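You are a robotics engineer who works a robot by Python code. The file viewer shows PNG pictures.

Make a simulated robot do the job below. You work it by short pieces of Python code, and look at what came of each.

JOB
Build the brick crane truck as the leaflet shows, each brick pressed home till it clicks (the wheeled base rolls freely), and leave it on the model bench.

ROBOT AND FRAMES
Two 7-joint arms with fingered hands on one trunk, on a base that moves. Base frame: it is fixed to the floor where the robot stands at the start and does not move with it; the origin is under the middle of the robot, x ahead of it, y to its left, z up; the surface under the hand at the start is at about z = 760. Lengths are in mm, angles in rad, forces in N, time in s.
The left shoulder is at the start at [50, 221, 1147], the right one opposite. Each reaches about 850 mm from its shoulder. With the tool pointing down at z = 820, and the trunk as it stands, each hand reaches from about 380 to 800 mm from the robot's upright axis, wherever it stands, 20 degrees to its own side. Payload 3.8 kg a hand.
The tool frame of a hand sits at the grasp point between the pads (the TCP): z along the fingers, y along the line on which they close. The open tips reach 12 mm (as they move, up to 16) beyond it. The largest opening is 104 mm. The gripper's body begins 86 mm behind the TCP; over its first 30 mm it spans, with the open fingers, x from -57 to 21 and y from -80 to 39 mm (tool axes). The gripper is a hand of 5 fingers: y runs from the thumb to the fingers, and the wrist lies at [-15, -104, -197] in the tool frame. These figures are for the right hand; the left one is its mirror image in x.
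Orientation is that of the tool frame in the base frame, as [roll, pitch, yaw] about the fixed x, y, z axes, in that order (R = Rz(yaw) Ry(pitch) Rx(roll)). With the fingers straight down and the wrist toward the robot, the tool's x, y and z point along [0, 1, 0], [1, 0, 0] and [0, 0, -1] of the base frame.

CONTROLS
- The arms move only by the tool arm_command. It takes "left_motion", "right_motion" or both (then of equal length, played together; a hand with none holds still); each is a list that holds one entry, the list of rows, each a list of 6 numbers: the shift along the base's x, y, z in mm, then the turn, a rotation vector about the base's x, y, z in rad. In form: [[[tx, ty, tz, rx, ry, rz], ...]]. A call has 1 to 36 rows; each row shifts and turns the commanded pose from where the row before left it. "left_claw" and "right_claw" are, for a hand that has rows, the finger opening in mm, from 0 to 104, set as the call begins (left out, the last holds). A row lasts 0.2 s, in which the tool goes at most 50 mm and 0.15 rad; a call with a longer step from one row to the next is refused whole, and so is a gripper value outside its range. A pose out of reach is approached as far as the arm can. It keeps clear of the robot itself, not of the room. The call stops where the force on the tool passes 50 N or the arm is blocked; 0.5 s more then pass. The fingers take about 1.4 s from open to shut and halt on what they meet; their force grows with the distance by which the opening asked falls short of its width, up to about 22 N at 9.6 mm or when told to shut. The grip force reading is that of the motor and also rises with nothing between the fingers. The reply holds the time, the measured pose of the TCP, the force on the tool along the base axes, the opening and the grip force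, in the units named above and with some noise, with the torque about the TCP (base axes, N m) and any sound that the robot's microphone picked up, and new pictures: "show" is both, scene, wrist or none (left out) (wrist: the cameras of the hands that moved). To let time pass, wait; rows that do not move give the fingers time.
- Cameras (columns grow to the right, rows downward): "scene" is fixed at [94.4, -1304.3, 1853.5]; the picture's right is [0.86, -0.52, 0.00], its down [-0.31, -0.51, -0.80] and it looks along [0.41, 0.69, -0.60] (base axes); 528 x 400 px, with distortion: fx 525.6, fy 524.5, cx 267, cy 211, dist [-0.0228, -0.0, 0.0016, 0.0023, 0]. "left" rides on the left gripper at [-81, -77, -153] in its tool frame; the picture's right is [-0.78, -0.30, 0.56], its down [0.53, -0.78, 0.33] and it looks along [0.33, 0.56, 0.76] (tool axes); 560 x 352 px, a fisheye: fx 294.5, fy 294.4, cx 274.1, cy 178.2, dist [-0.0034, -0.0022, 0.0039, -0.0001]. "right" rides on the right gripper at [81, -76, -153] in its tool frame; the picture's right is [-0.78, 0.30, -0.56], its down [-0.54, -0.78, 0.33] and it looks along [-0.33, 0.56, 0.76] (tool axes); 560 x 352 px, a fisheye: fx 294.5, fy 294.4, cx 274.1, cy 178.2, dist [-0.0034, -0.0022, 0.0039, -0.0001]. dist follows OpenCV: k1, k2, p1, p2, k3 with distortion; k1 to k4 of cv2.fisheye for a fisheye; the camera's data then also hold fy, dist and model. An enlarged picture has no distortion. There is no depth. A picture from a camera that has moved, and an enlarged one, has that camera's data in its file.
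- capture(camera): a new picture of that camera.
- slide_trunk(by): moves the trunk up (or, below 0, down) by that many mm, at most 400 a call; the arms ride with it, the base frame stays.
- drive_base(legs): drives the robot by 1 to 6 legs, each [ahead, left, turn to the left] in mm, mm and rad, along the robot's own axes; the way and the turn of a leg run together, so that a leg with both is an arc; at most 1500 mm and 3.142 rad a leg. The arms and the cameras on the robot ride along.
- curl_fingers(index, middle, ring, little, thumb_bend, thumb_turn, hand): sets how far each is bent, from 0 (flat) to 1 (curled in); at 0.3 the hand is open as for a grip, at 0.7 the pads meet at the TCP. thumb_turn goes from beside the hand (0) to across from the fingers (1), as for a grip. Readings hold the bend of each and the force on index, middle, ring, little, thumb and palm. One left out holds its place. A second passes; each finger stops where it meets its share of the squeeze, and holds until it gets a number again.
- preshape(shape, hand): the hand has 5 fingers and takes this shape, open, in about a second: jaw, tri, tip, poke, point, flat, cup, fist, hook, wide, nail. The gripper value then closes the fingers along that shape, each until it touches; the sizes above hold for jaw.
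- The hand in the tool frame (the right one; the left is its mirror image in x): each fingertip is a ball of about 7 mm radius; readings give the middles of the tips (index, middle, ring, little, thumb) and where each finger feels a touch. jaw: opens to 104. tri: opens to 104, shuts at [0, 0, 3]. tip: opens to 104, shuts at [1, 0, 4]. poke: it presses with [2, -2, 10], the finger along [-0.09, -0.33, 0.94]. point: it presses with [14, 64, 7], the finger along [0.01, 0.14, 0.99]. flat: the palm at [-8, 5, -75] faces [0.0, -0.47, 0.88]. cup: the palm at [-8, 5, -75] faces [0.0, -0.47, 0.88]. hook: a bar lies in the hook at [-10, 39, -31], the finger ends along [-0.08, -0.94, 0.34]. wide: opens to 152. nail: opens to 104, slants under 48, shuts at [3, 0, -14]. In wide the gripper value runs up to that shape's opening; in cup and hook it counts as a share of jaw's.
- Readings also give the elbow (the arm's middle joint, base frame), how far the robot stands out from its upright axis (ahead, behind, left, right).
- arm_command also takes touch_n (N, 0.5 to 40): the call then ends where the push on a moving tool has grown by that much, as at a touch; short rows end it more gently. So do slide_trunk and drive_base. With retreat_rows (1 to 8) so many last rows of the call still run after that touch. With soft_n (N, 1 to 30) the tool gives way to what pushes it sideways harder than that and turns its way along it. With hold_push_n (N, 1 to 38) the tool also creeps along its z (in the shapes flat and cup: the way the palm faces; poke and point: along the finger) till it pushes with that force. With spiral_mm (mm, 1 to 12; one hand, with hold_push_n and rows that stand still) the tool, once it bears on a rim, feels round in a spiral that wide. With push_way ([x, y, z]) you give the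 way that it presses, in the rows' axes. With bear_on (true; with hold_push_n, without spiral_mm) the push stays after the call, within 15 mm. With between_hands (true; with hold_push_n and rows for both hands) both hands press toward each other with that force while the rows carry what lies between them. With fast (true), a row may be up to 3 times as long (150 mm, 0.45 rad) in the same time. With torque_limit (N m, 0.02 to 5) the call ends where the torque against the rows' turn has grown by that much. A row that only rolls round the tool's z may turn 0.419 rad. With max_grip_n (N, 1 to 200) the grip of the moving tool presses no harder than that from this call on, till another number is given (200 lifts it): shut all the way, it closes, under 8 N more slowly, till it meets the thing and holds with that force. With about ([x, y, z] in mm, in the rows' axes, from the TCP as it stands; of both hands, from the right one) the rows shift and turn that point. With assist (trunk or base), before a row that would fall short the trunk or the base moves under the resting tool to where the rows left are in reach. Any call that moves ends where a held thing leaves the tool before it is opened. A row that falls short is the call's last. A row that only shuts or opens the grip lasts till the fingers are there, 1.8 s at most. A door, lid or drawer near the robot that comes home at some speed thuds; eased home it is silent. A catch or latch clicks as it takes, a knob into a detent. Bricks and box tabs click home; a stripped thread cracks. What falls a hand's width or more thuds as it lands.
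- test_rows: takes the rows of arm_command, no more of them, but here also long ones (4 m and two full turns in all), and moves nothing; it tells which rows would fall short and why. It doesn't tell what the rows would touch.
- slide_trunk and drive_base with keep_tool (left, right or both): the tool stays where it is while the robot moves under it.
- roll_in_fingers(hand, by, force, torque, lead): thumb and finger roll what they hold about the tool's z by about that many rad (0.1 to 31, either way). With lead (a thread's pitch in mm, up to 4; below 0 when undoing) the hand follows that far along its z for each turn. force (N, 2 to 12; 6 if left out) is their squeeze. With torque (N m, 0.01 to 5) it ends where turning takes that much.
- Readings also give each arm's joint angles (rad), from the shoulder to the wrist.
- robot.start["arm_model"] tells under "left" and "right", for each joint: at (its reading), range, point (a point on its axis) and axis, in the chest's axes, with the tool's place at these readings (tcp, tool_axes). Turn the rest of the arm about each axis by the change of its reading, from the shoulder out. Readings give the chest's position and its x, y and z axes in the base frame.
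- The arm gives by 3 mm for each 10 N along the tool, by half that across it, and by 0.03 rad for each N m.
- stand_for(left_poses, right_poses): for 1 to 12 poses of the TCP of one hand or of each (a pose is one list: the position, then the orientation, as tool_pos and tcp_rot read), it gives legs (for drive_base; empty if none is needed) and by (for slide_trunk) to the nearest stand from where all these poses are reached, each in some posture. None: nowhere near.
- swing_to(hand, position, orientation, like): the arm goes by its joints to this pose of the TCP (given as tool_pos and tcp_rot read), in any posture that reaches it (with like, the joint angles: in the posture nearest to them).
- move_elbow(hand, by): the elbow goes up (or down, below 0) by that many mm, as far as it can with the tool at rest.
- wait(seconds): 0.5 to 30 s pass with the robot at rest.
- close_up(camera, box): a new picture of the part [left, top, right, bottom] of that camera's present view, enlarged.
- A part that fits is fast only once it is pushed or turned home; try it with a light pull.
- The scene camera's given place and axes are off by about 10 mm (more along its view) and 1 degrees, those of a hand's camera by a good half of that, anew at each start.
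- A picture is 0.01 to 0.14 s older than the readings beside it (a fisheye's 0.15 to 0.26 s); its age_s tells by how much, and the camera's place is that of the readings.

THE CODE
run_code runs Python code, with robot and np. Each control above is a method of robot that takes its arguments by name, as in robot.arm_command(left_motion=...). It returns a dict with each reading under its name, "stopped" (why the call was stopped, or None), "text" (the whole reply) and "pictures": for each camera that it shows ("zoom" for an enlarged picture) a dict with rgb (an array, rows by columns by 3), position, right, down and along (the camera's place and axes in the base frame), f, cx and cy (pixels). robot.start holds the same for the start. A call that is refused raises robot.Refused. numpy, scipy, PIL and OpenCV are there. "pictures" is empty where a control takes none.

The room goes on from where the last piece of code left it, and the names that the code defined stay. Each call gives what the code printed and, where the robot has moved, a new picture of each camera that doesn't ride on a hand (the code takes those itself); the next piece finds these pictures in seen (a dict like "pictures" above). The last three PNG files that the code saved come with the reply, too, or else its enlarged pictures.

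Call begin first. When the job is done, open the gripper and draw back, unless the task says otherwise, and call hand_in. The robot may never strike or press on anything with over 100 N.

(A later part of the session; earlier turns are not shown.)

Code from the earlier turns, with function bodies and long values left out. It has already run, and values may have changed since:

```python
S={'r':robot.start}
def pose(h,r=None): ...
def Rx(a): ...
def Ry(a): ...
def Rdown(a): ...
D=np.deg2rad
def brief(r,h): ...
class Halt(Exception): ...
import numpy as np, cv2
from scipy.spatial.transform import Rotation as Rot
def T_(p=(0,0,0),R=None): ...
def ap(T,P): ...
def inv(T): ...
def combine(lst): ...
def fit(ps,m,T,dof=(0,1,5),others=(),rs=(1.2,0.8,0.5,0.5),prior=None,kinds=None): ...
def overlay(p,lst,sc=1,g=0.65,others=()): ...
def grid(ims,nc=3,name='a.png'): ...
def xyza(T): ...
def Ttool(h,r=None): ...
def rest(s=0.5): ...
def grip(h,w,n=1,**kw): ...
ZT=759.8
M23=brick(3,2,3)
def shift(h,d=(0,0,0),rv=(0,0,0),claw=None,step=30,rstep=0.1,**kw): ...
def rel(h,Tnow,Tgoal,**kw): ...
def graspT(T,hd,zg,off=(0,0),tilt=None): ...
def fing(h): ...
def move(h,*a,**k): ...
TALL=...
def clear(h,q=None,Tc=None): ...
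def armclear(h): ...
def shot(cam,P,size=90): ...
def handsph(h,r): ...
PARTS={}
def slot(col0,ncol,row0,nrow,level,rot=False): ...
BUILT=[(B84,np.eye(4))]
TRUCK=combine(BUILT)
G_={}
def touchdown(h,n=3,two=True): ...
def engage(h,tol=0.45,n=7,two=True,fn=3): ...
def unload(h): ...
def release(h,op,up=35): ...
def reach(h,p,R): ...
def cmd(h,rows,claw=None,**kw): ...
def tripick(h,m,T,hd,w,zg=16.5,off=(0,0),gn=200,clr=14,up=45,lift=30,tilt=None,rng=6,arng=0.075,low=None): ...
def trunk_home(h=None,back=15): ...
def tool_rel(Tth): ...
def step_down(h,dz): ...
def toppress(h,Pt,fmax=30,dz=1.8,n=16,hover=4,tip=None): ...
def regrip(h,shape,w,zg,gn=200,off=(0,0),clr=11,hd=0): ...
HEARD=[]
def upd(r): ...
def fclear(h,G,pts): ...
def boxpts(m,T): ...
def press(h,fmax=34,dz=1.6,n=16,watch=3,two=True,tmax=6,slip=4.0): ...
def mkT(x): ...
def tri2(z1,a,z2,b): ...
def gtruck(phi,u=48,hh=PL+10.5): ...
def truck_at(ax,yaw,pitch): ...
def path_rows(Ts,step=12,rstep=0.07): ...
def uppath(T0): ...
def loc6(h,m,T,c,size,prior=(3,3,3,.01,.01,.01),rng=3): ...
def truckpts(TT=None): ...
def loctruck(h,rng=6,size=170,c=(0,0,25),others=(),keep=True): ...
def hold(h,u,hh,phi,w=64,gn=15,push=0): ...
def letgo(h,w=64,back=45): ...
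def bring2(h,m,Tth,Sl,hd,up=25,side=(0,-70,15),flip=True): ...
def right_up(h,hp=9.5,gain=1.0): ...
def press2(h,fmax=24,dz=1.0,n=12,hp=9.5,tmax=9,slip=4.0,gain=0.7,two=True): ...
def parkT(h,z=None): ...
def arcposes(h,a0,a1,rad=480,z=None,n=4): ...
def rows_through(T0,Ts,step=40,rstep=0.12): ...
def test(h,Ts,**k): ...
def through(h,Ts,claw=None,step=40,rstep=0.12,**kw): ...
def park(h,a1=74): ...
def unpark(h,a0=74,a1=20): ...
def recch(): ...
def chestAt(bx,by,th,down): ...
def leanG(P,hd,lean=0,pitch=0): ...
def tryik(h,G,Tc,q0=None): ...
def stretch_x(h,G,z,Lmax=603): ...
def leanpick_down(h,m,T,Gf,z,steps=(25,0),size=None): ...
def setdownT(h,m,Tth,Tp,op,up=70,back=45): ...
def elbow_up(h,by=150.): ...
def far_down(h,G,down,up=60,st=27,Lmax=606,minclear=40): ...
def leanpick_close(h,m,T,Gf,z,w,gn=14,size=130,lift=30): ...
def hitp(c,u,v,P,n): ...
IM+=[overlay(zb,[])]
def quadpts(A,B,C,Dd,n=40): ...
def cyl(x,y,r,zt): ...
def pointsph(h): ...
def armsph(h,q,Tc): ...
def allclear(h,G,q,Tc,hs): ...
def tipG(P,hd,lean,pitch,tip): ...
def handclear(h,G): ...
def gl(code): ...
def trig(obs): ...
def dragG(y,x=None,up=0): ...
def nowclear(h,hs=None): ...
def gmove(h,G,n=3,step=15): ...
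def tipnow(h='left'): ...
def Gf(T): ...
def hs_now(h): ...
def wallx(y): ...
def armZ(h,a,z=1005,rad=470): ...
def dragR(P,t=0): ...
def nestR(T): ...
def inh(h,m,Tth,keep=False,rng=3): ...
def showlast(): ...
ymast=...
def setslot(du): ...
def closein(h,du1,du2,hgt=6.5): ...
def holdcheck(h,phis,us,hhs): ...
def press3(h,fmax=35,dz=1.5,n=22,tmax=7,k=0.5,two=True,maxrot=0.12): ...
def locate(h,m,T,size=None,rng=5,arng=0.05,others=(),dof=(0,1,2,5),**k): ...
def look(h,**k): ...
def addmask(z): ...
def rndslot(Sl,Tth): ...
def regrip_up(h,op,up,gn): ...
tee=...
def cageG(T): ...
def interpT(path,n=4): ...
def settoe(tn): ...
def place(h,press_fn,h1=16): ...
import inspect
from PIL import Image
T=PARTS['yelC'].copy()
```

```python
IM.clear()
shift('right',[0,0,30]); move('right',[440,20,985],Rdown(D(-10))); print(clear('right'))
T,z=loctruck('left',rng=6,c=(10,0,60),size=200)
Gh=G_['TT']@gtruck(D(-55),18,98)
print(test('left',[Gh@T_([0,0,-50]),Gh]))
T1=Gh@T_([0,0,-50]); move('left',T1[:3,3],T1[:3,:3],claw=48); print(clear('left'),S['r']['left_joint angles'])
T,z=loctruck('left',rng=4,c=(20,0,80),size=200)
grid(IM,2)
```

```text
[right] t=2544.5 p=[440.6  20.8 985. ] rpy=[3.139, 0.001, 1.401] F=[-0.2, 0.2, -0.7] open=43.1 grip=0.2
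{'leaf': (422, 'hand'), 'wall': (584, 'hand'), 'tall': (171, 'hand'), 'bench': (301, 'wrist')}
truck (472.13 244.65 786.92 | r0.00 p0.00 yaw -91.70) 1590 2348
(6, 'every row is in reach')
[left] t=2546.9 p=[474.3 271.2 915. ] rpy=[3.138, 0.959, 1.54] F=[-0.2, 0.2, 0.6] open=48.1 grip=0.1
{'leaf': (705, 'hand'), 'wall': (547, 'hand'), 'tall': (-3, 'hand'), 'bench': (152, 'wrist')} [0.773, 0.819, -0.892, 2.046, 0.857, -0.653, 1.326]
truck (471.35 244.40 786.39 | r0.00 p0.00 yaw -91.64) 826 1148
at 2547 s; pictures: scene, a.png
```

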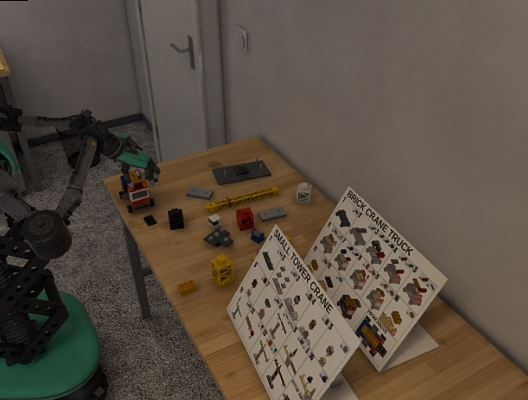

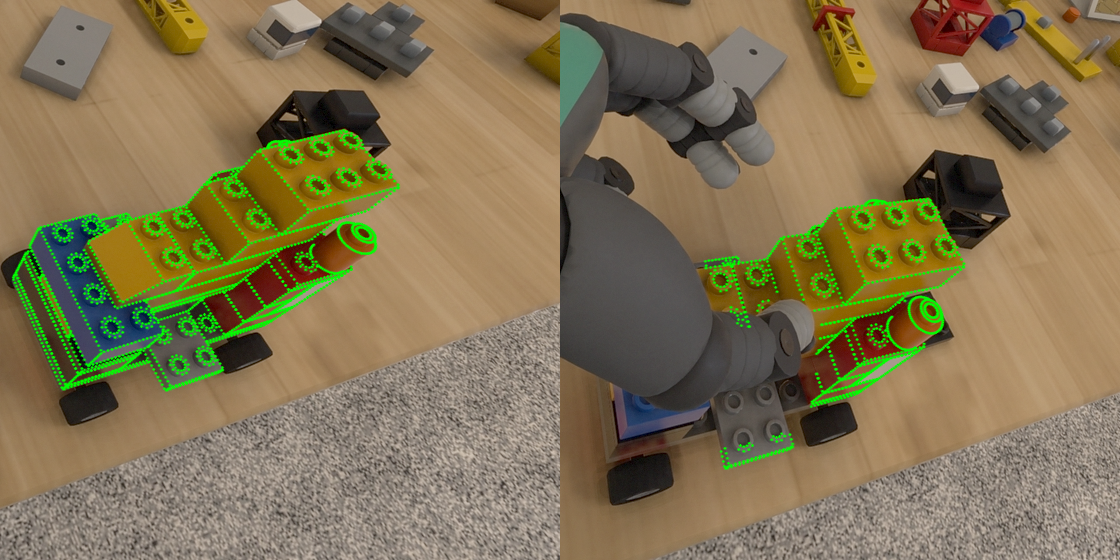

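```python
IM.clear()
T,z=hold('left',18,98,D(-55),w=32,gn=15,push=0)
Sl=slot(6,3,1,2,17); print(xyza(Sl))
Tp=G_['TT']@Sl
for lean in (0,):
    G=graspT(Tp,0,13.3,(8,0)); print(xyza(G))
    print(robot.test_rows(right_motion=[rows_through(Ttool('right'),[T_([0,-70,50])@G,T_([0,0,25])@G,T_([0,0,-8])@G],40,0.12)])['text'])
cl=ap(Ttool('left'),[-81,-77,-153]); 
for dz in (25,0,-6): print(cl, ap(T_([0,0,dz])@G,[81,-76,-153]), np.linalg.norm(cl-ap(T_([0,0,dz])@G,[81,-76,-153])))
grid(IM,2)
```

```text
truck (472.86 245.14 786.44 | r0.00 p0.00 yaw -91.66) 833 1140
truck (472.35 243.78 787.03 | r0.00 p0.00 yaw -91.66) 643 811
truck (472.01 242.40 786.79 | r0.00 p0.00 yaw -91.63) 565 712
open 26.0 grip 15.3 ff [6.3, 7.6, 0.0, 0.0, 13.4, 0.1] tips [[-8.7, 19.0, 3.3], [9.3, 18.3, 4.7], [0.1, -22.5, 3.3]] F [0.1, -1.2, -0.9]
truck (472.97 242.67 786.81 | r0.00 p0.00 yaw -91.80) 608 773
(55.83 0.00 114.32 | r0.00 p0.00 yaw 0.00)
(471.46 194.86 912.82 | r180.00 p0.00 yaw 88.20)
every row is in reach
right fingertips at the last pose, as now bent (base frame): [[501.0, 203.0, 900.0], [500.0, 185.0, 900.0], [463.0, 170.0, 959.0], [461.0, 159.0, 966.0], [441.0, 196.0, 901.0]]
[ 400.44  310.42 1039.62] [ 398.05  278.21 1090.82] 60.53609376382597
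[ 400.44  310.42 1039.62] [ 398.05  278.21 1065.82] 41.588550436457226
[ 400.44  310.42 1039.62] [ 398.05  278.21 1059.82] 38.094682810325
at 2557 s; pictures: scene, a.png
```

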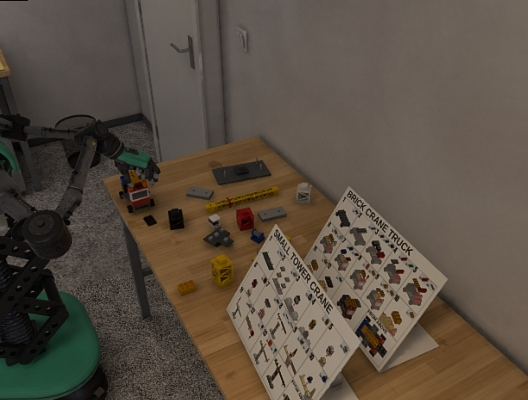

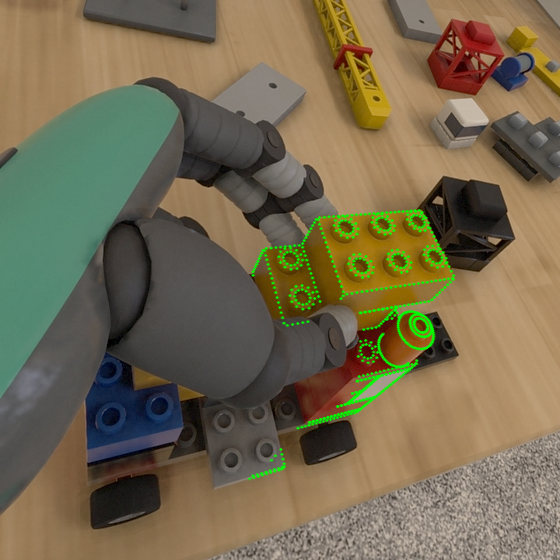

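```python
IM.clear()
T=PARTS['yelC'].copy(); T[2,3]=ZT
TILT=Ry(D(8))
G=graspT(T,D(-92),13.3,(8,0),TILT)
move('right',[440,-110,985],Rdown(D(-50))); print(clear('right'),S['r']['left_wrist_force'])
Tg=T_([0,0,150])@G; move('right',Tg[:3,3],Tg[:3,:3],claw=46); print(clear('right'),S['r']['right_joint angles'],S['r']['left_wrist_force'],S['r']['left_tool_pos'])
rest(); Tn,i,z=locate('right',M23,T,rng=8,arng=0.075); print(xyza(Tn),i['inl'],i['nvis']); IM.append(overlay(z,[(M23,Tn)]))
r=robot.capture(camera='right'); Image.fromarray(r['pictures']['right']['rgb']).save('b.png')
grid(IM,2)
```

```text
[right] t=2558.9 p=[ 439.6 -111.1  986.6] rpy=[3.141, -0.003, 0.693] F=[0.0, 0.0, -0.6] open=43.1 grip=0.2
{'leaf': (315, 'hand'), 'wall': (597, 'hand'), 'tall': (208, 'hand'), 'bench': (301, 'wrist')} [0.4, 0.7, -0.1]
[right] t=2561.4 p=[ 453.1 -260.5  920.8] rpy=[-3.137, -0.139, -0.047] F=[-0.5, -0.5, -0.1] open=44.7 grip=0.0
{'leaf': (194, 'hand'), 'wall': (533, 'hand'), 'tall': (118, 'hand'), 'bench': (232, 'wrist')} [0.735, 1.361, -0.543, 1.772, 0.757, -1.747, 1.89] [0.2, -0.1, -0.9] [475.5, 228.2, 886.2]
(445.69 -256.24 759.05 | r0.00 p0.00 yaw -2.50) 259 291
at 2562 s; pictures: scene, b.png, a.png
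```

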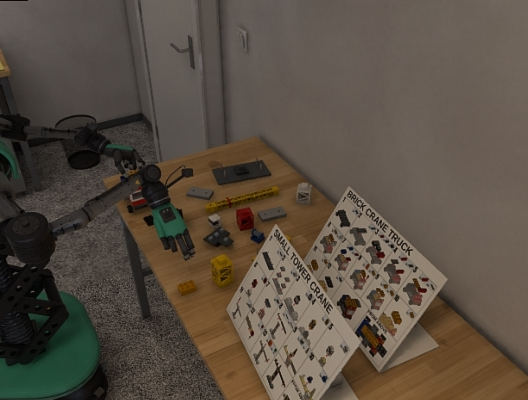

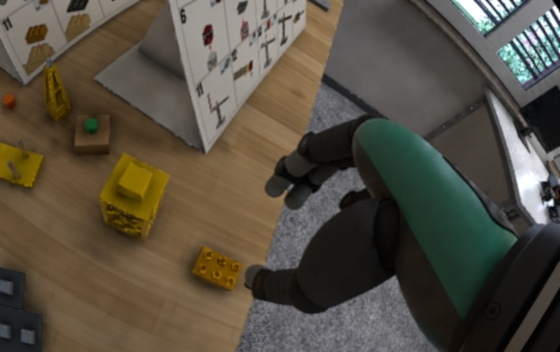

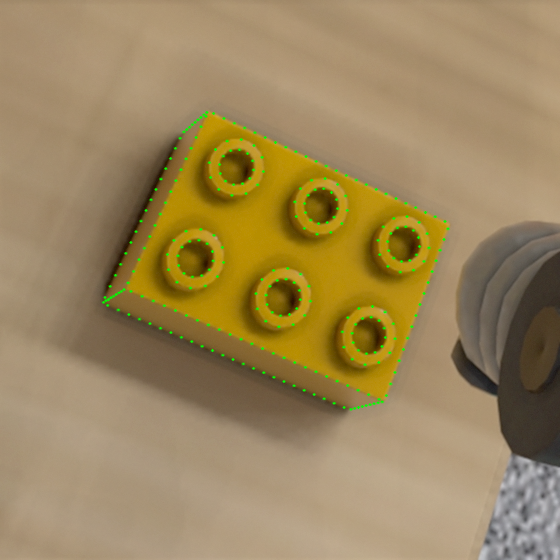

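```python
IM.clear()
Tth=tripick('right',M23,Tn,D(-92),32,zg=14.0,off=(8,0),gn=11,tilt=TILT,rng=3,arng=0.025)
print(Tth, clear('right'))
grid(IM,3)
```

```text
seen (446.41 -257.15 759.45 | r0.00 p0.00 yaw -2.49) 207 255
seen (446.35 -255.73 758.67 | r0.00 p0.00 yaw -2.52) 198 249
to go [ -1.84  -1.64 -24.19]
off by [ 1.39 -1.22 -0.2 ]
off by [ 0.33 -0.61 -0.67]
open 26.8 grip 11.1 ff [5.6, 4.8, 0.1, 0.0, 10.4, 0.0] tips [[9.0, 20.4, 4.0], [-9.3, 20.7, 4.2], [-0.2, -20.5, 3.1]] F [-0.3, -0.1, 0.1]
open 26.8 grip 11.1 ff [5.6, 4.8, 0.1, 0.1, 10.4, 0.0] tips [[9.0, 20.4, 4.0], [-9.3, 20.7, 4.2], [-0.2, -20.5, 3.1]] F [-0.2, -0.3, 0.2] [[8.4, 14.9, 4.3], [-9.4, 16.7, 3.4], None, None, [0.0, -15.8, 3.9]]
held (447.48 -256.37 790.18 | r0.64 p0.99 yaw -2.15) | in tool [-9.51  0.04 12.34] 126 149 [0.084, 0.143, 0.233, 0.003, 0.002, 0.002]
[[ 0.99 -0.01  0.16 -9.51]
 [-0.01 -1.    0.01  0.04]
 [ 0.16 -0.01 -0.99 12.34]
 [ 0.    0.    0.    1.  ]] {'leaf': (143, 'hand'), 'wall': (531, 'hand'), 'tall': (52, 'hand'), 'bench': (114, 'wrist')}
at 2573 s; pictures: scene, a.png
```

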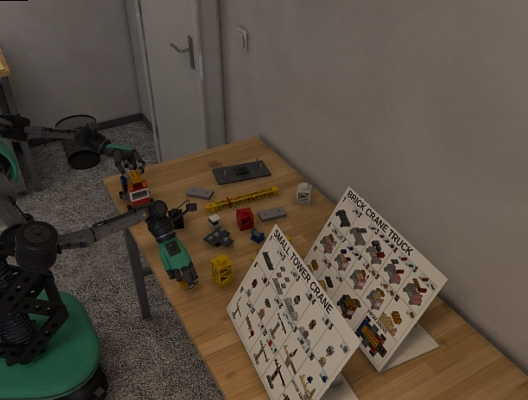

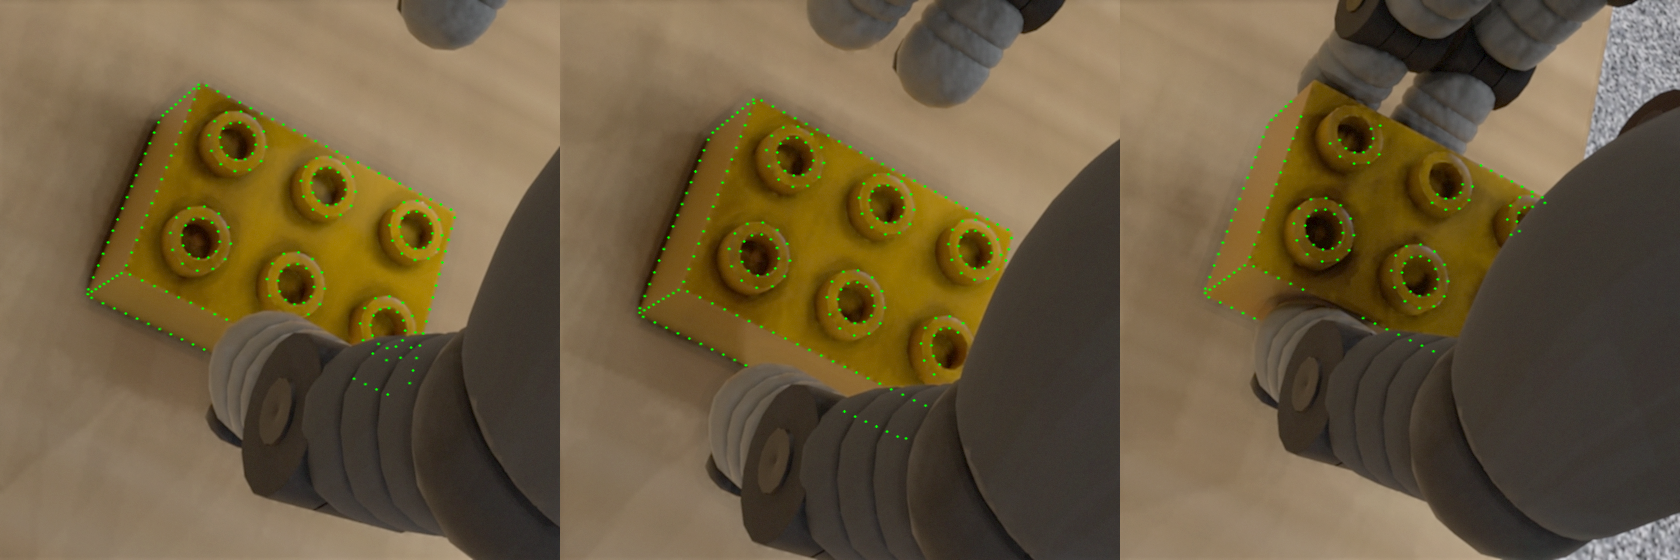

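```python
IM.clear()
p,R=pose('right')
through('right',[T_((450,-250,950),R),T_((450,-60,965),Rdown(D(-40))@TILT),T_((465,90,960),Rdown(D(-2))@TILT)],step=35)
bring2('right',M23,Tth,slot(6,3,1,2,17),0,up=25)
print(S['r']['left_wrist_force'],S['r']['left_tool_pos'], xyza(G_['slot']))
e=look('right',rngT=4)
grid(IM,2)
```

```text
[right] t=2583.2 p=[471.7 197.2 939.9] rpy=[3.129, -0.162, 1.533] F=[-0.6, 0.2, -0.1] open=26.5 grip=11.0
{'leaf': (401, 'elbow'), 'wall': (551, 'hand'), 'tall': (52, 'hand'), 'bench': (203, 'elbow')} [1.031, 0.707, -0.88, 2.149, 0.66, -1.595, 1.157]
[-0.1, 0.0, 0.0] [474.5, 227.2, 886.0] (55.83 0.00 114.32 | r0.00 p0.00 yaw 180.00)
err u,v,h [-1.94  0.26 25.27] deg [0.77 0.95 0.04] | truck (470.51 243.63 787.19 | r-0.18 p0.00 yaw -91.81) r0:622/935 r1:133/152 l0:559/714 l1:161/203
at 2584 s; pictures: scene, a.png
```

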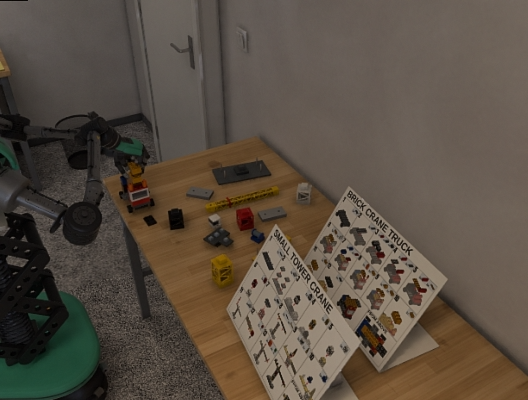

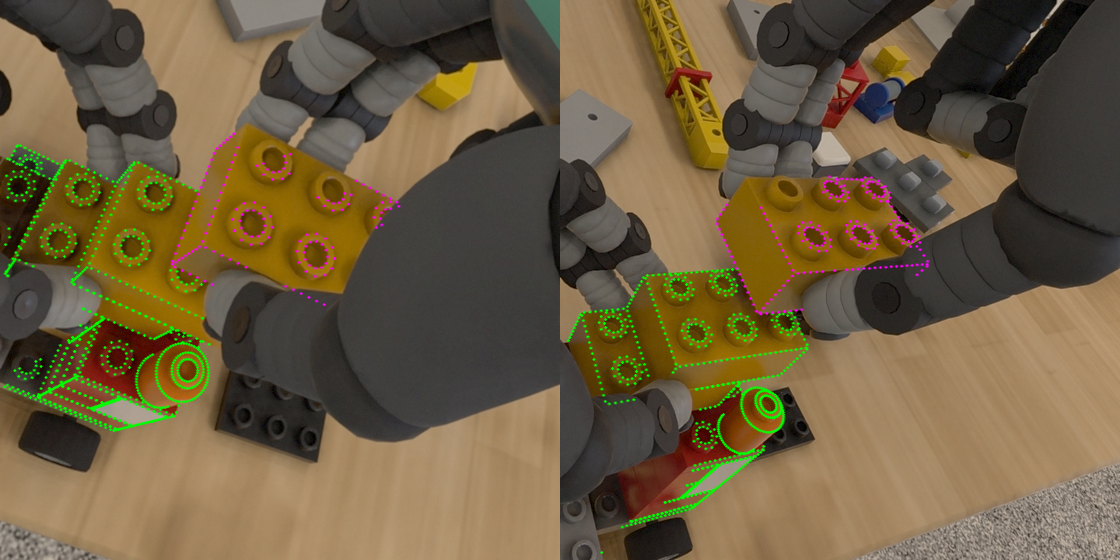

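```python
IM.clear()
def preload(h,F,nmax=5):
    for k in range(nmax):
        f=rest()[h+'_mean force']; print(' preload',f,S['r'][h+'_tool_pos'],S['r'][h+'_finger forces'],S['r'].get('heard'))
        if f[2]>F-1.2: return f
        shift(h,[0,0,-min(1.6,(F-f[2])*0.25)],step=0.8)
    return rest()[h+'_mean force']
grip('left',0,max_grip_n=200); rest(0.8)
print(preload('left',10))
e=look('right',rng=2,rngT=3,keep=False)
ok=place('right',None,h1=13); print(ok, S['r']['left_mean force'])
grid(IM,2)
```

```text
preload [-0.05, 0.13, 0.28] [474.3, 227.0, 885.6] [9.5, 10.5, 0.1, 0.0, 20.2, 0.1] None
 preload [0.44, 0.11, 0.02] [474.7, 227.9, 887.2] [8.9, 11.0, 0.1, 0.0, 20.0, 0.0] None
 preload [0.39, -0.29, 3.09] [474.5, 227.6, 885.6] [9.1, 11.1, 0.0, 0.0, 20.0, 0.1] None
 preload [-0.69, -0.16, 6.68] [473.9, 227.5, 885.1] [8.8, 10.7, 0.0, 0.1, 20.5, 0.0] None
 preload [0.24, -0.19, 6.39] [474.4, 228.1, 885.8] [9.7, 10.8, 0.0, 0.0, 20.4, 0.1] None
[0.42, -0.04, 6.39]
err u,v,h [-2.4  -0.45 25.25] deg [ 0.84  0.92 -0.01] | truck (472.03 245.60 785.76 | r-0.19 p0.13 yaw -91.70) r0:612/944 r1:129/152 l0:562/725 l1:156/197
err u,v,h [ 0.63  0.73 13.47] deg [-0.14  0.38 -0.04] | truck (471.24 243.66 786.07 | r-0.18 p0.10 yaw -91.70) r0:583/892 r1:132/153 l0:510/673 l1:179/219
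  NOTE ['heard: click']
err u,v,h [1.22 0.75 8.98] deg [-0.42 -0.03 -0.09] | truck (470.97 244.05 785.41 | r-0.26 p0.07 yaw -91.70) r0:560/868 r1:134/152 l0:490/644 l1:188/230
err u,v,h [-0.98  0.08  6.57] deg [ 0.32 -0.14  0.16] | truck (471.68 244.32 785.39 | r-0.23 p0.02 yaw -91.71) r0:517/799 r1:136/152 l0:475/622 l1:195/235
err u,v,h [-0.88  0.24  5.77] deg [-0.13  0.09  0.12] | truck (471.93 243.37 785.28 | r-0.28 p0.04 yaw -91.70) r0:533/824 r1:134/151 l0:478/623 l1:194/236
err u,v,h [ 0.17 -0.64  6.72] deg [-0.11  0.12  0.08] | truck (470.59 245.14 785.39 | r-0.27 p0.01 yaw -91.63) r0:536/817 r1:132/151 l0:480/628 l1:194/241
[right] t=2601.0 p=[473.  193.6 918.1] rpy=[3.133, -0.143, 1.53] F=[-1.9, 0.4, 1.3] open=26.4 grip=10.9 STOP:stopped in row 8 None
err u,v,h [1.84 0.24 4.23] deg [ 0.12  0.18 -0.83] | truck (471.36 245.34 786.47 | r-0.27 p0.09 yaw -91.61) r0:542/850 r1:128/147 l0:479/628 l1:196/232
[-0.74, 0.2, 1.03]
err u,v,h [-0.71 -0.23  4.3 ] deg [ 0.4  -0.42  1.14] | truck (472.18 244.25 785.85 | r-0.27 p0.17 yaw -91.63) r0:522/832 r1:129/149 l0:476/626 l1:203/238
  F [-0.39, 0.08, 0.78] None
err u,v,h [ 0.12 -0.56  3.81] deg [ 0.41 -0.45 -1.24] | truck (470.64 244.94 786.38 | r-0.27 p0.07 yaw -91.62) r0:511/804 r1:134/148 l0:457/619 l1:196/234
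  F [0.36, 0.3, 1.36] None
  NOTE ['heard: pop']
err u,v,h [ 0.18 -0.54  3.84] deg [ 0.23 -1.28 -1.24] | truck (471.73 245.46 786.83 | r-0.24 p0.10 yaw -91.61) r0:516/818 r1:128/141 l0:477/620 l1:186/222
  F [0.14, -0.15, 1.18] pop
err u,v,h [ 0.16 -0.43  4.29] deg [ 0.29 -1.2  -0.64] | truck (470.71 244.52 785.32 | r-0.23 p0.09 yaw -91.52) r0:510/815 r1:134/148 l0:469/624 l1:194/238
  F [-0.79, -0.51, 0.69] None
engaged True [-9.49 -1.62 11.89]
True [0.67, -0.19, 0.47]
at 2615 s; pictures: scene, a.png
```

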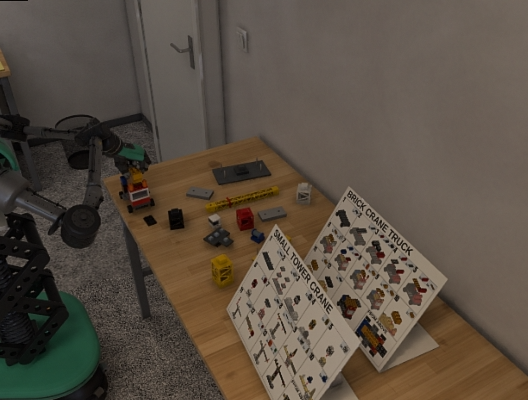

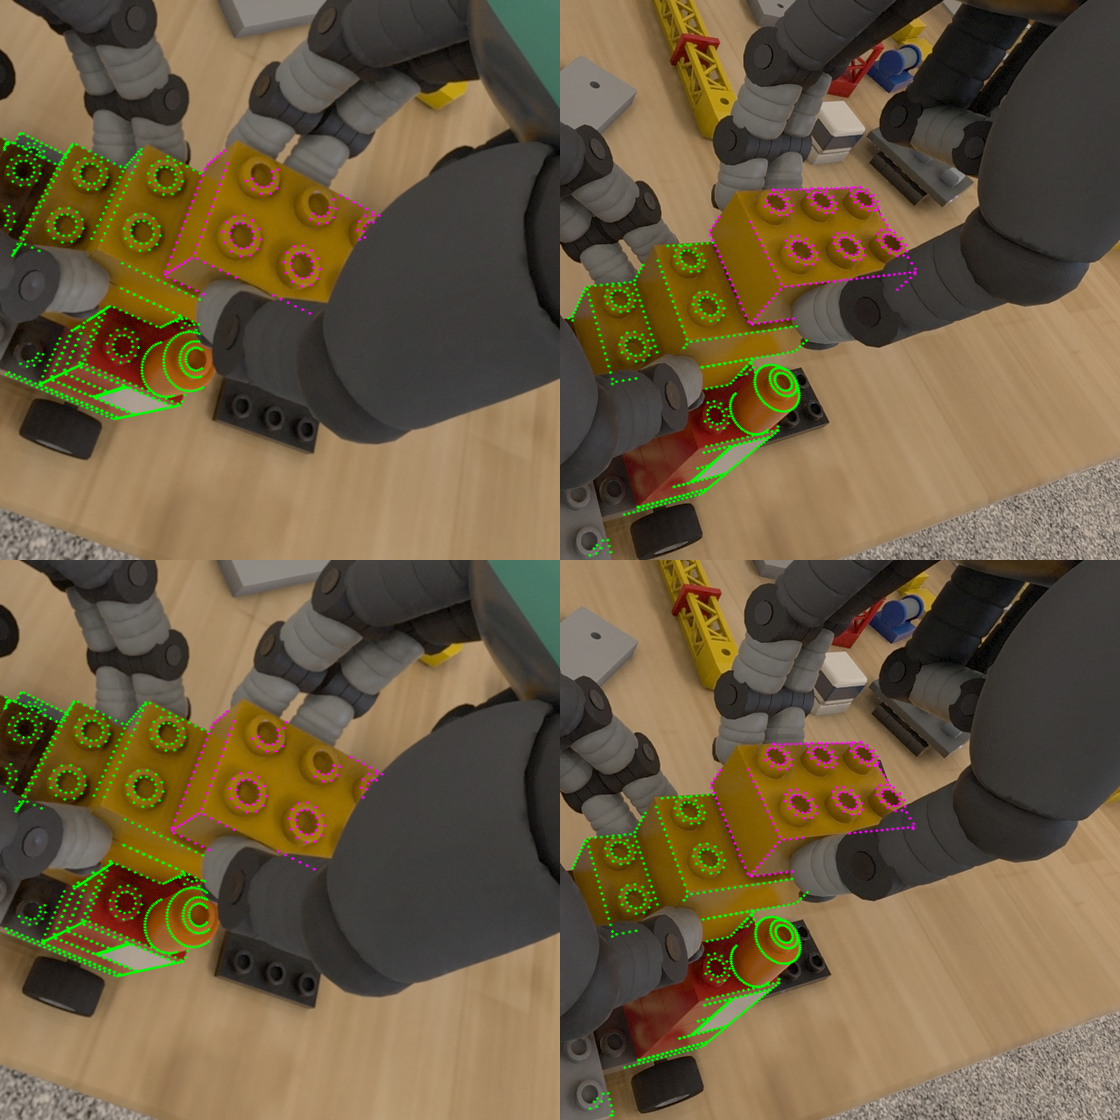

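```python
IM.clear()
print(HEARD[-8:])
print(fing('left'),S['r'].get('left_touch'),S['r']['left_tool_pos'],S['r']['left_mean force'])
print(fing('right'),S['r'].get('right_touch'),S['r']['right_tool_pos'],S['r']['right_mean force'])
TT=G_['TTraw']
for h in ('left','right'):
    z=shot(h,ap(TT,[32,-16,100]),95); IM.append(z['rgb'].copy()); IM.append(overlay(z,[(TRUCK,TT),(M23,G_['TH'])]))
print([type(x) for x in IM])
grid(IM,2)
```

```text
[(2259.0, 'click'), (2308.0, 'click'), (2413.0, 'click'), (2475.7, 'click'), (2532.7, 'click'), (2593.4, 'pop'), (2594.6, 'click'), (2611.8, 'pop')]
open 24.4 grip 21.9 ff [8.8, 12.1, 0.0, 0.1, 20.3, 0.0] tips [[-9.3, 17.9, 3.5], [9.5, 17.7, 3.3], [-0.3, -22.4, 1.5]] F [0.1, -0.3, -0.2] [[-8.7, 14.3, 3.5], [8.0, 12.7, 3.8], None, None, [1.2, -16.6, 3.0]] [476.0, 228.1, 886.5] [0.67, -0.19, 0.47]
open 26.9 grip 10.9 ff [6.2, 3.8, 0.0, 0.0, 11.1, 0.1] tips [[8.1, 19.1, 4.6], [-8.7, 19.0, 2.1], [0.5, -23.0, 3.1]] F [-1.7, 0.6, 1.8] [[8.4, 15.5, 3.9], [-8.5, 13.8, 3.8], None, None, [0.3, -17.1, 2.9]] [471.7, 195.3, 918.5] [-0.79, -0.51, 0.69]
[<class 'numpy.ndarray'>, <class 'numpy.ndarray'>, <class 'numpy.ndarray'>, <class 'numpy.ndarray'>]
at 2615 s; pictures: a.png
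```

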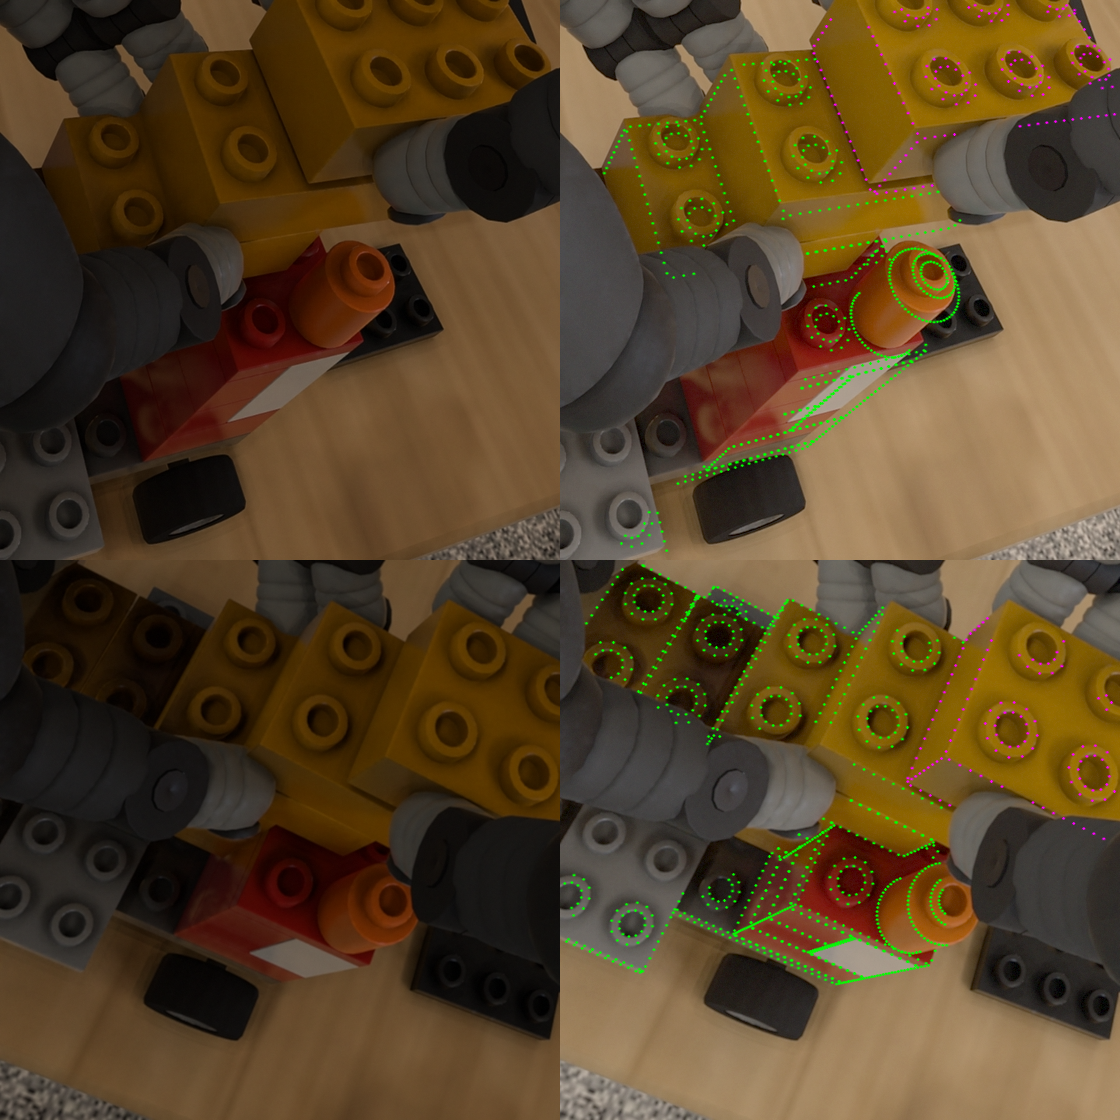

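```python
IM.clear()
print({k:v for k,v in S['r'].items() if 'torque' in k})
n0=len(HEARD)
shift('right',[0,0,14],step=4); shift('right',[0,-75,20],step=20); rest()
Tth11=inh('right',M23,G_['Tth'])
print(HEARD[n0:])
grip('left',48); rest(1.0); print(HEARD[n0:],fing('left'))
R=pose('left')[1]; shift('left',-R[:,2]*55,step=12); G_['hold']=None; rest(); print(HEARD[n0:])
T,z=loctruck('left',rng=4,c=(20,0,80),size=130)
def eachpart(ps,TT,idx,show=True):
    out={}
    for k in idx:
        m,Sl=BUILT[k]; oth=combine([b for j,b in enumerate(BUILT) if j!=k])
        T,i=fit(ps,m,TT@Sl,dof=range(6),others=[(oth,TT)],rs=(1.0,0.6,0.4),prior=(2,2,2,.05,.05,.05))
        Et=inv(TT)@T; e=np.r_[Et[:3,3]-Sl[:3,3],np.rad2deg(Rot.from_matrix(Et[:3,:3]@Sl[:3,:3].T).as_rotvec())]
        out[k]=e; print(k,Sl[:3,3],'d',e[:3],'deg',e[3:],i['inl'],i['nvis'])
    return out
_=eachpart([z],T,(15,17,18))
IM.append(z['rgb'].copy()); grid(IM,2)
```

```text
{}
in tool [-9.91 -0.61 12.36] deg [-180.    -9.7   -0.2] 132 148 [5.9, 4.1, 0.1, 0.1, 10.0, 0.0] 27.0
[]
[] open 48.0 grip 0.0 ff [0.0, 0.0, 0.1, 0.0, 0.0, 0.0] tips [[-8.9, 30.8, 3.6], [8.0, 31.2, 3.7], [-1.2, -32.0, 3.9]] F [-0.3, -0.7, 0.8]
[]
truck (471.64 242.21 786.84 | r0.00 p0.00 yaw -91.26) 832 1134
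15 [ 7.98  0.   57.16] d [ 0.02  0.28 -1.33] deg [-0.06  1.1  -0.29] 57 71
17 [23.93  0.   76.21] d [ 0.49  0.38 -0.8 ] deg [ 0.02 -0.13 -0.15] 95 114
18 [39.88  0.   95.26] d [ 0.74  0.51 -0.43] deg [ 0.95 -0.37 -0.55] 228 255
at 2624 s; pictures: scene, a.png
```

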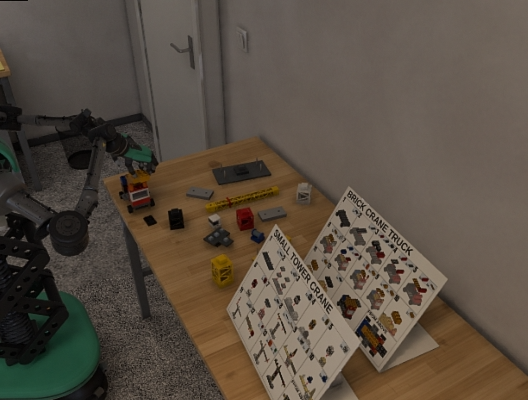

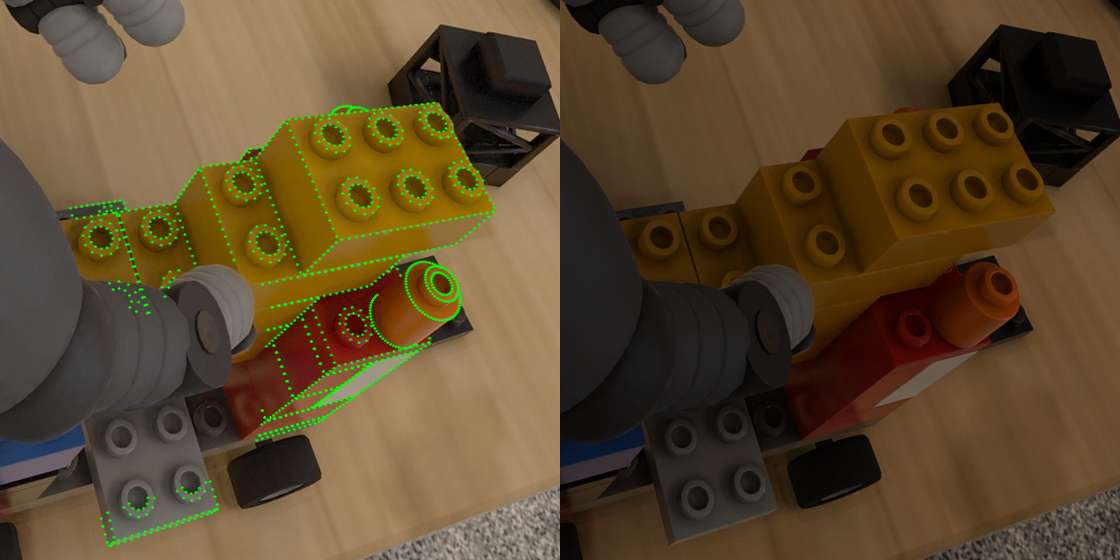

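```python
IM.clear()
shift('left',[0,25,35],step=20)
upd(robot.preshape(shape='poke',hand='left')); rest()
print(S['r']['left_fingertips'],S['r']['left_opening'],{k:v for k,v in S['r'].items() if k.startswith('left') and 'bend' in k}, [k for k in S['r']])
r=robot.capture(camera='left'); IM.append(r['pictures']['left']['rgb'])
z=shot('right',pose('left')[0]+[0,30,20],220); IM.append(z['rgb'])
Image.fromarray(IM[0]).save('b.png'); Image.fromarray(IM[1]).save('c.png')
z=shot('scene',pose('left')[0]+[0,30,20],260); Image.fromarray(z['rgb']).save('d.png')
```

```text
[[-3.1, 0.6, 3.2], [9.4, -3.6, -47.4], [25.4, -7.6, -55.9], [37.7, -8.1, -61.4], [-6.5, -3.1, -40.7]] 0.3 {'left_bend': [0.71, 0.93, 0.95, 0.96, 1.0, 1.0]} ['stopped', 'text', 'clock', 'left_tool_pos', 'left_tcp_rot', 'left_wrist_force', 'left_moment', 'left_opening', 'left_grip_force', 'left_shape', 'left_bend', 'left_finger forces', 'left_fingertips', 'left_joint angles', 'left_elbow', 'right_tool_pos', 'right_tcp_rot', 'right_wrist_force', 'right_moment', 'right_opening', 'right_grip_force', 'right_shape', 'right_bend', 'right_finger forces', 'right_fingertips', 'right_joint angles', 'right_elbow', 'trunk travel left (down, up)', 'robot x, y, heading', 'stands out', 'chest position', 'chest axes', 'pictures', 'arm_model', "left joints allow a turn about the tool's z of", 'left_mean force', 'right_mean force', "right joints allow a turn about the tool's z of", 'right_touch', 'stopped in row 7 (right hand)', 'stopped in row 6 (right hand)', 'stopped in row 4 (right hand)', 'stopped in row 10 (right hand)', 'stopped in row 9 (right hand)', 'the right forearm leant on something, up to 31 N', 'stops so far', 'right hand out of reach, approached as far as the arm can', 'left_touch', 'stopped in row 6 (left hand)',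 'stopped in row 13 (left hand)', 'stopped in row 11 (left hand)', 'stopped in row 12 (right hand)', 'stopped in row 8 (left hand)', 'stopped in row 7 (left hand)', 'left hand out of reach, approached as far as the arm can', 'stopped in row 3 (left hand)', 'stopped in row 9 (left hand)', 'stopped in row 8 (right hand)', 'stopped in row 3 (right hand)', 'stopped in row 5 (right hand)', 'stopped in row 5 (left hand)', 'stopped in row 4 (left hand)', 'stopped in row 16 (left hand)', 'stopped in row 15 (left hand)', 'stopped in row 28 (right hand)', 'stopped in row 10 (left hand)']
at 2627 s; pictures: scene, b.png, c.png, d.png
```

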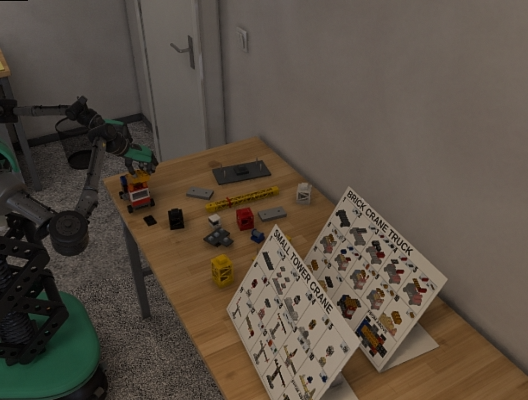

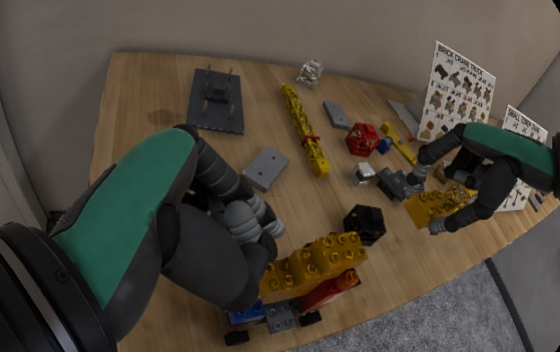

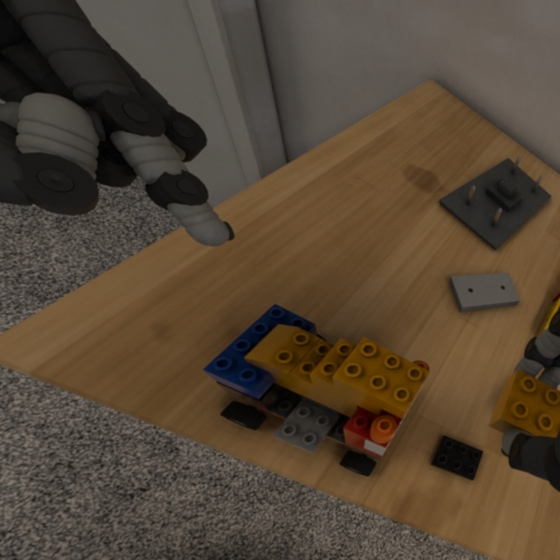

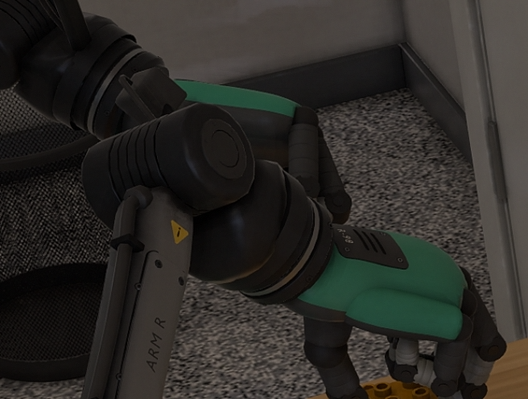

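```python
spL=handsph('left',S['r']); spR=handsph('right',S['r'])
Sl11=G_['slot'].copy(); GR=G_['TT']@Sl11@inv(Tth11); CR=ap(GR,spR[:,:3]); camR=ap(GR,[81,-76,-153])
tipL=np.array(S['r']['left_fingertips'][0]); fL=np.array([0.09,-0.33,0.94])
TP=np.vstack([truckpts(),boxpts(M23,G_['TT']@Sl11)])
def pokeG(P,hd,lean,pitch):
    R=Rdown(hd)@Ry(lean)@Rx(-pitch); return T_(np.array(P)-R@tipL,R)
def segclear(a,b,C,r):
    d=b-a; t=np.clip((C-a)@d/(d@d),0,1); return (np.linalg.norm(C-(a+t[:,None]*d),axis=1)-r).min()
tg=ap(G_['TT']@Sl11,np.array([[x,y,19] for x in(-16,0,16) for y in(-8,8)]+[[24,16,0],[24,-16,0],[0,16,0]]))
res=[]
for hd in (0,-15,-30,-45,-60):
  for lean in (-45,-35,-25,-15):
    for pitch in (5,15,25,35):
        P=ap(G_['TT'],[7,0,95.3+4.3+6]); G=pokeG(P,D(hd),D(lean),D(pitch)); C=ap(G,spL[:,:3])
        ang=np.rad2deg(np.arccos(-(G[:3,:3]@fL)[2]))
        far=np.linalg.norm(C-P,axis=1)>9
        ct=min(np.linalg.norm(TP-c,axis=1).min()-r for c,r in zip(C[far],spL[far,3]))
        ch=(np.linalg.norm(C[:,None]-CR[None],axis=2)-spL[:,3][:,None]-spR[:,3][None]).min()
        cam=ap(G,[-81,-77,-153]); cc=np.linalg.norm(cam-camR); c2=(np.linalg.norm(CR-cam,axis=1)-spR[:,3]).min(); c3=(np.linalg.norm(C-camR,axis=1)-spL[:,3]).min()
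        vis=sum(segclear(cam,t,C,spL[:,3])>0 and segclear(cam,t,np.array([camR]),28)>0 for t in tg)
        visR=sum(segclear(camR,t,np.array([cam]),28)>0 for t in tg)
        if ct>2 and ch>8 and cc>60 and min(c2,c3)>45 and ang<38: res.append((hd,lean,pitch,round(ang),round(ct),round(ch),round(cc),round(min(c2,c3)),int(vis),int(visR)))
for x in res: print(x)
```

```text
(0, -35, 25, 30, 6, 28, 83, 71, 9, 9)
(0, -35, 35, 33, 6, 28, 112, 81, 9, 9)
(0, -25, 25, 21, 5, 27, 92, 57, 9, 9)
(0, -25, 35, 25, 5, 28, 122, 74, 9, 9)
(0, -15, 25, 11, 4, 26, 107, 48, 9, 9)
(0, -15, 35, 18, 4, 26, 135, 73, 9, 9)
(-15, -35, 25, 30, 6, 28, 81, 93, 9, 9)
(-15, -35, 35, 33, 6, 28, 107, 101, 9, 9)
(-15, -25, 25, 21, 5, 27, 84, 83, 9, 9)
(-15, -25, 35, 25, 6, 28, 114, 96, 9, 9)
(-15, -15, 15, 11, 3, 24, 67, 53, 9, 9)
(-15, -15, 25, 11, 4, 26, 96, 73, 9, 9)
(-15, -15, 35, 18, 4, 27, 126, 89, 9, 9)
(-30, -35, 15, 30, 6, 26, 66, 103, 9, 9)
(-30, -35, 25, 30, 6, 27, 87, 110, 9, 9)
(-30, -35, 35, 33, 6, 28, 110, 118, 9, 9)
(-30, -25, 25, 21, 5, 27, 85, 100, 9, 9)
(-30, -25, 35, 25, 6, 28, 113, 110, 9, 9)
(-30, -15, 15, 11, 3, 23, 62, 70, 9, 9)
(-30, -15, 25, 11, 4, 25, 92, 84, 9, 9)
(-30, -15, 35, 18, 5, 27, 122, 98, 9, 9)
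(-45, -35, 5, 33, 3, 22, 73, 110, 9, 9)
(-45, -35, 15, 30, 5, 24, 83, 118, 9, 9)
(-45, -35, 25, 30, 6, 26, 99, 124, 9, 9)
(-45, -35, 35, 33, 6, 28, 119, 133, 9, 9)
(-45, -25, 15, 20, 4, 23, 69, 105, 9, 9)
(-45, -25, 25, 21, 5, 25, 94, 113, 9, 9)
(-45, -25, 35, 25, 6, 27, 120, 120, 9, 9)
(-45, -15, 15, 11, 2, 19, 66, 85, 9, 9)
(-45, -15, 25, 11, 4, 24, 96, 97, 9, 9)
(-45, -15, 35, 18, 5, 27, 125, 107, 9, 9)
(-60, -35, 15, 30, 3, 20, 101, 129, 9, 9)
(-60, -35, 25, 30, 5, 24, 116, 135, 9, 9)
(-60, -35, 35, 33, 6, 27, 133, 142, 9, 9)
(-60, -25, 15, 20, 3, 15, 85, 116, 9, 9)
(-60, -25, 25, 21, 4, 22, 108, 124, 9, 9)
(-60, -25, 35, 25, 6, 26, 131, 130, 9, 9)
(-60, -15, 25, 11, 3, 18, 107, 109, 9, 9)
(-60, -15, 35, 18, 5, 26, 134, 117, 9, 9)
at 2627 s; pictures: none, as the robot has not moved
```

```python
IM.clear()
PK=(D(-30),D(-20),D(22))
def poke_to(h,u,v,ztop,up=14,PK=PK):
    """fingertip centre to `up` mm above resting on a surface at height ztop"""
    global tipL
    for k in range(3):
        tipL=np.array(S['r'][h+'_fingertips'][0])
        T,z=loctruck(h,rng=4,c=(20,0,80),size=140,keep=False)
        G=pokeG(ap(T,[u,v,ztop+7+up]),*PK); d=G[:3,3]-z['Tt'][:3,3]; print('  to go',d)
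        if np.abs(d).max()<1.0: break
        r=rel(h,z['Tt'],G,touch_n=3,step=15)
        if r['stopped']: print(brief(r,h)); raise Halt('touched')
    IM.append(overlay(z,[(TRUCK,T)]))
G=pokeG(ap(G_['TT'],[28,0,114.3+45]),*PK)
print(test('left',[G])); move('left',G[:3,3],G[:3,:3]); print(clear('left'),S['r']['left_joint angles'])
poke_to('left',31,0,114.3,up=9)
z=shot('right',ap(G_['TT'],[25,0,105]),120); IM.append(z['rgb'])
grid(IM,2)
```

```text
(6, 'every row is in reach')
[left] t=2629.5 p=[472.7 220.8 945.2] rpy=[2.756, 0.353, 1.05] F=[0.2, -0.5, -1.0] open=0.3 grip=0.1
{'leaf': (644, 'hand'), 'wall': (553, 'hand'), 'tall': (53, 'hand'), 'bench': (208, 'wrist')} [1.051, 0.649, -1.089, 2.089, 0.559, -0.922, 1.038]
truck (471.08 242.54 786.34 | r0.00 p0.00 yaw -91.15) 1130 1671
  to go [ -1.25  -3.64 -27.79]
truck (471.51 243.68 787.42 | r0.00 p0.00 yaw -91.12) 942 1491
  to go [1.78 0.03 0.86]
truck (470.86 242.80 786.35 | r0.00 p0.00 yaw -91.21) 937 1480
  to go [-0.47  0.82  0.03]
at 2633 s; pictures: scene, a.png
```

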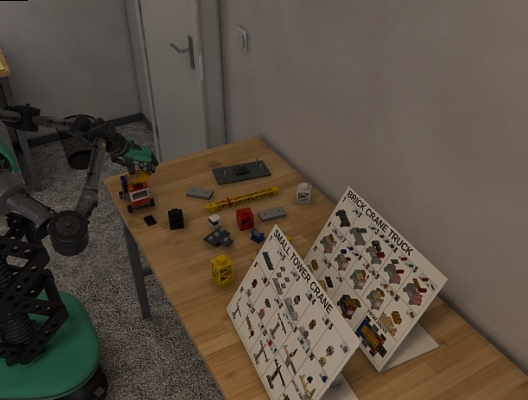

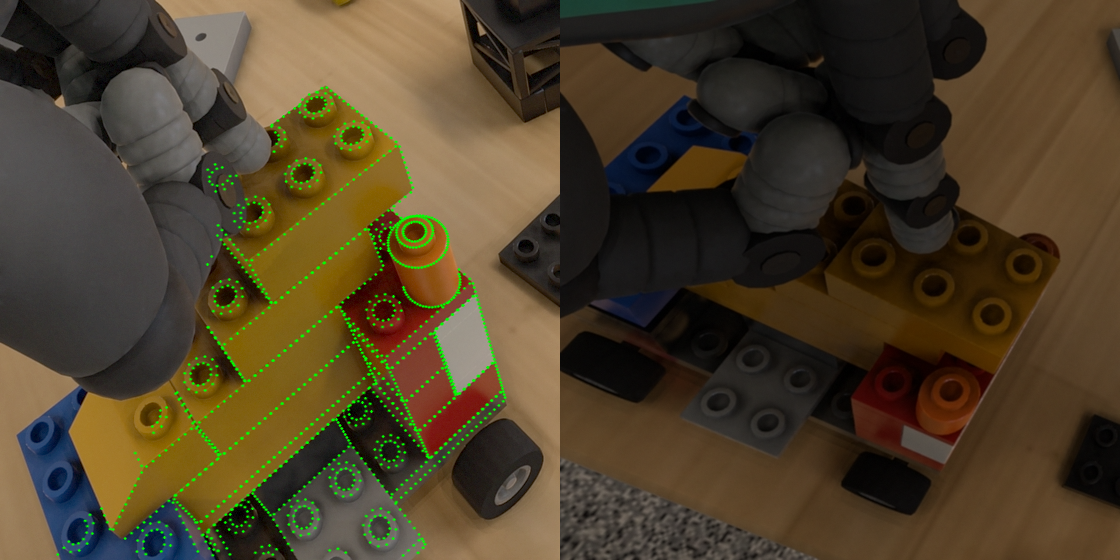

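```python
IM.clear()
z=shot('left',ap(G_['TT'],[25,-16,85]),70); IM.append(z['rgb'])
n0=len(HEARD)
r=cmd('left',[[0,0,-1,0,0,0]]*14,touch_n=2.5); print(brief(r,'left'), r['left_fingertips'][0])
for k in range(10):
    r=step_down('left',1.2)
    if len(HEARD)>n0 or r['left_mean force'][2]>14: break
print(HEARD[n0:],r['left_moment'])
z=shot('left',ap(G_['TT'],[25,-16,85]),70); IM.append(z['rgb'])
grid(IM,2)
```

```text
[left] t=2635.9 p=[471.4 216.1 909.6] rpy=[2.757, 0.346, 1.047] F=[0.2, -0.5, 1.8] open=0.3 grip=0.1 STOP:stopped in row 12 (left hand): the force on the tool changed by as much as was asked; the commanded pose now lies on the row's line, as far along as the tool got [-1.8, 0.4, 3.7]
[470.3, 216.0, 909.5] [-0.03, 0.03, 2.08] [3.1, 0.0, 0.0, 0.0, 0.1, 0.0] [[-1.8, 0.4, 3.7], [-6.5, -3.1, -40.7]] None None
[471.3, 214.7, 910.6] [1.2, -0.14, 4.54] [4.7, 0.0, 0.2, 0.0, 0.1, 0.0] [[-1.8, 0.4, 3.7], [-6.5, -3.1, -40.7]] None None
[471.5, 214.7, 910.5] [0.79, 0.12, 6.08] [6.4, 0.0, 0.0, 0.0, 0.0, 0.1] [[-1.4, -0.4, 2.7], [-6.5, -3.1, -40.7]] None None
  NOTE ['heard: click']
[472.2, 215.7, 910.3] [0.49, 0.09, 7.22] [7.9, 0.0, 0.0, 0.1, 0.0, 0.0] [[-1.4, -0.4, 2.7], [-6.5, -3.1, -40.7]] click None
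[(2639.4, 'click')] [0.0, -0.05, 0.0]
at 2639 s; pictures: scene, a.png
```

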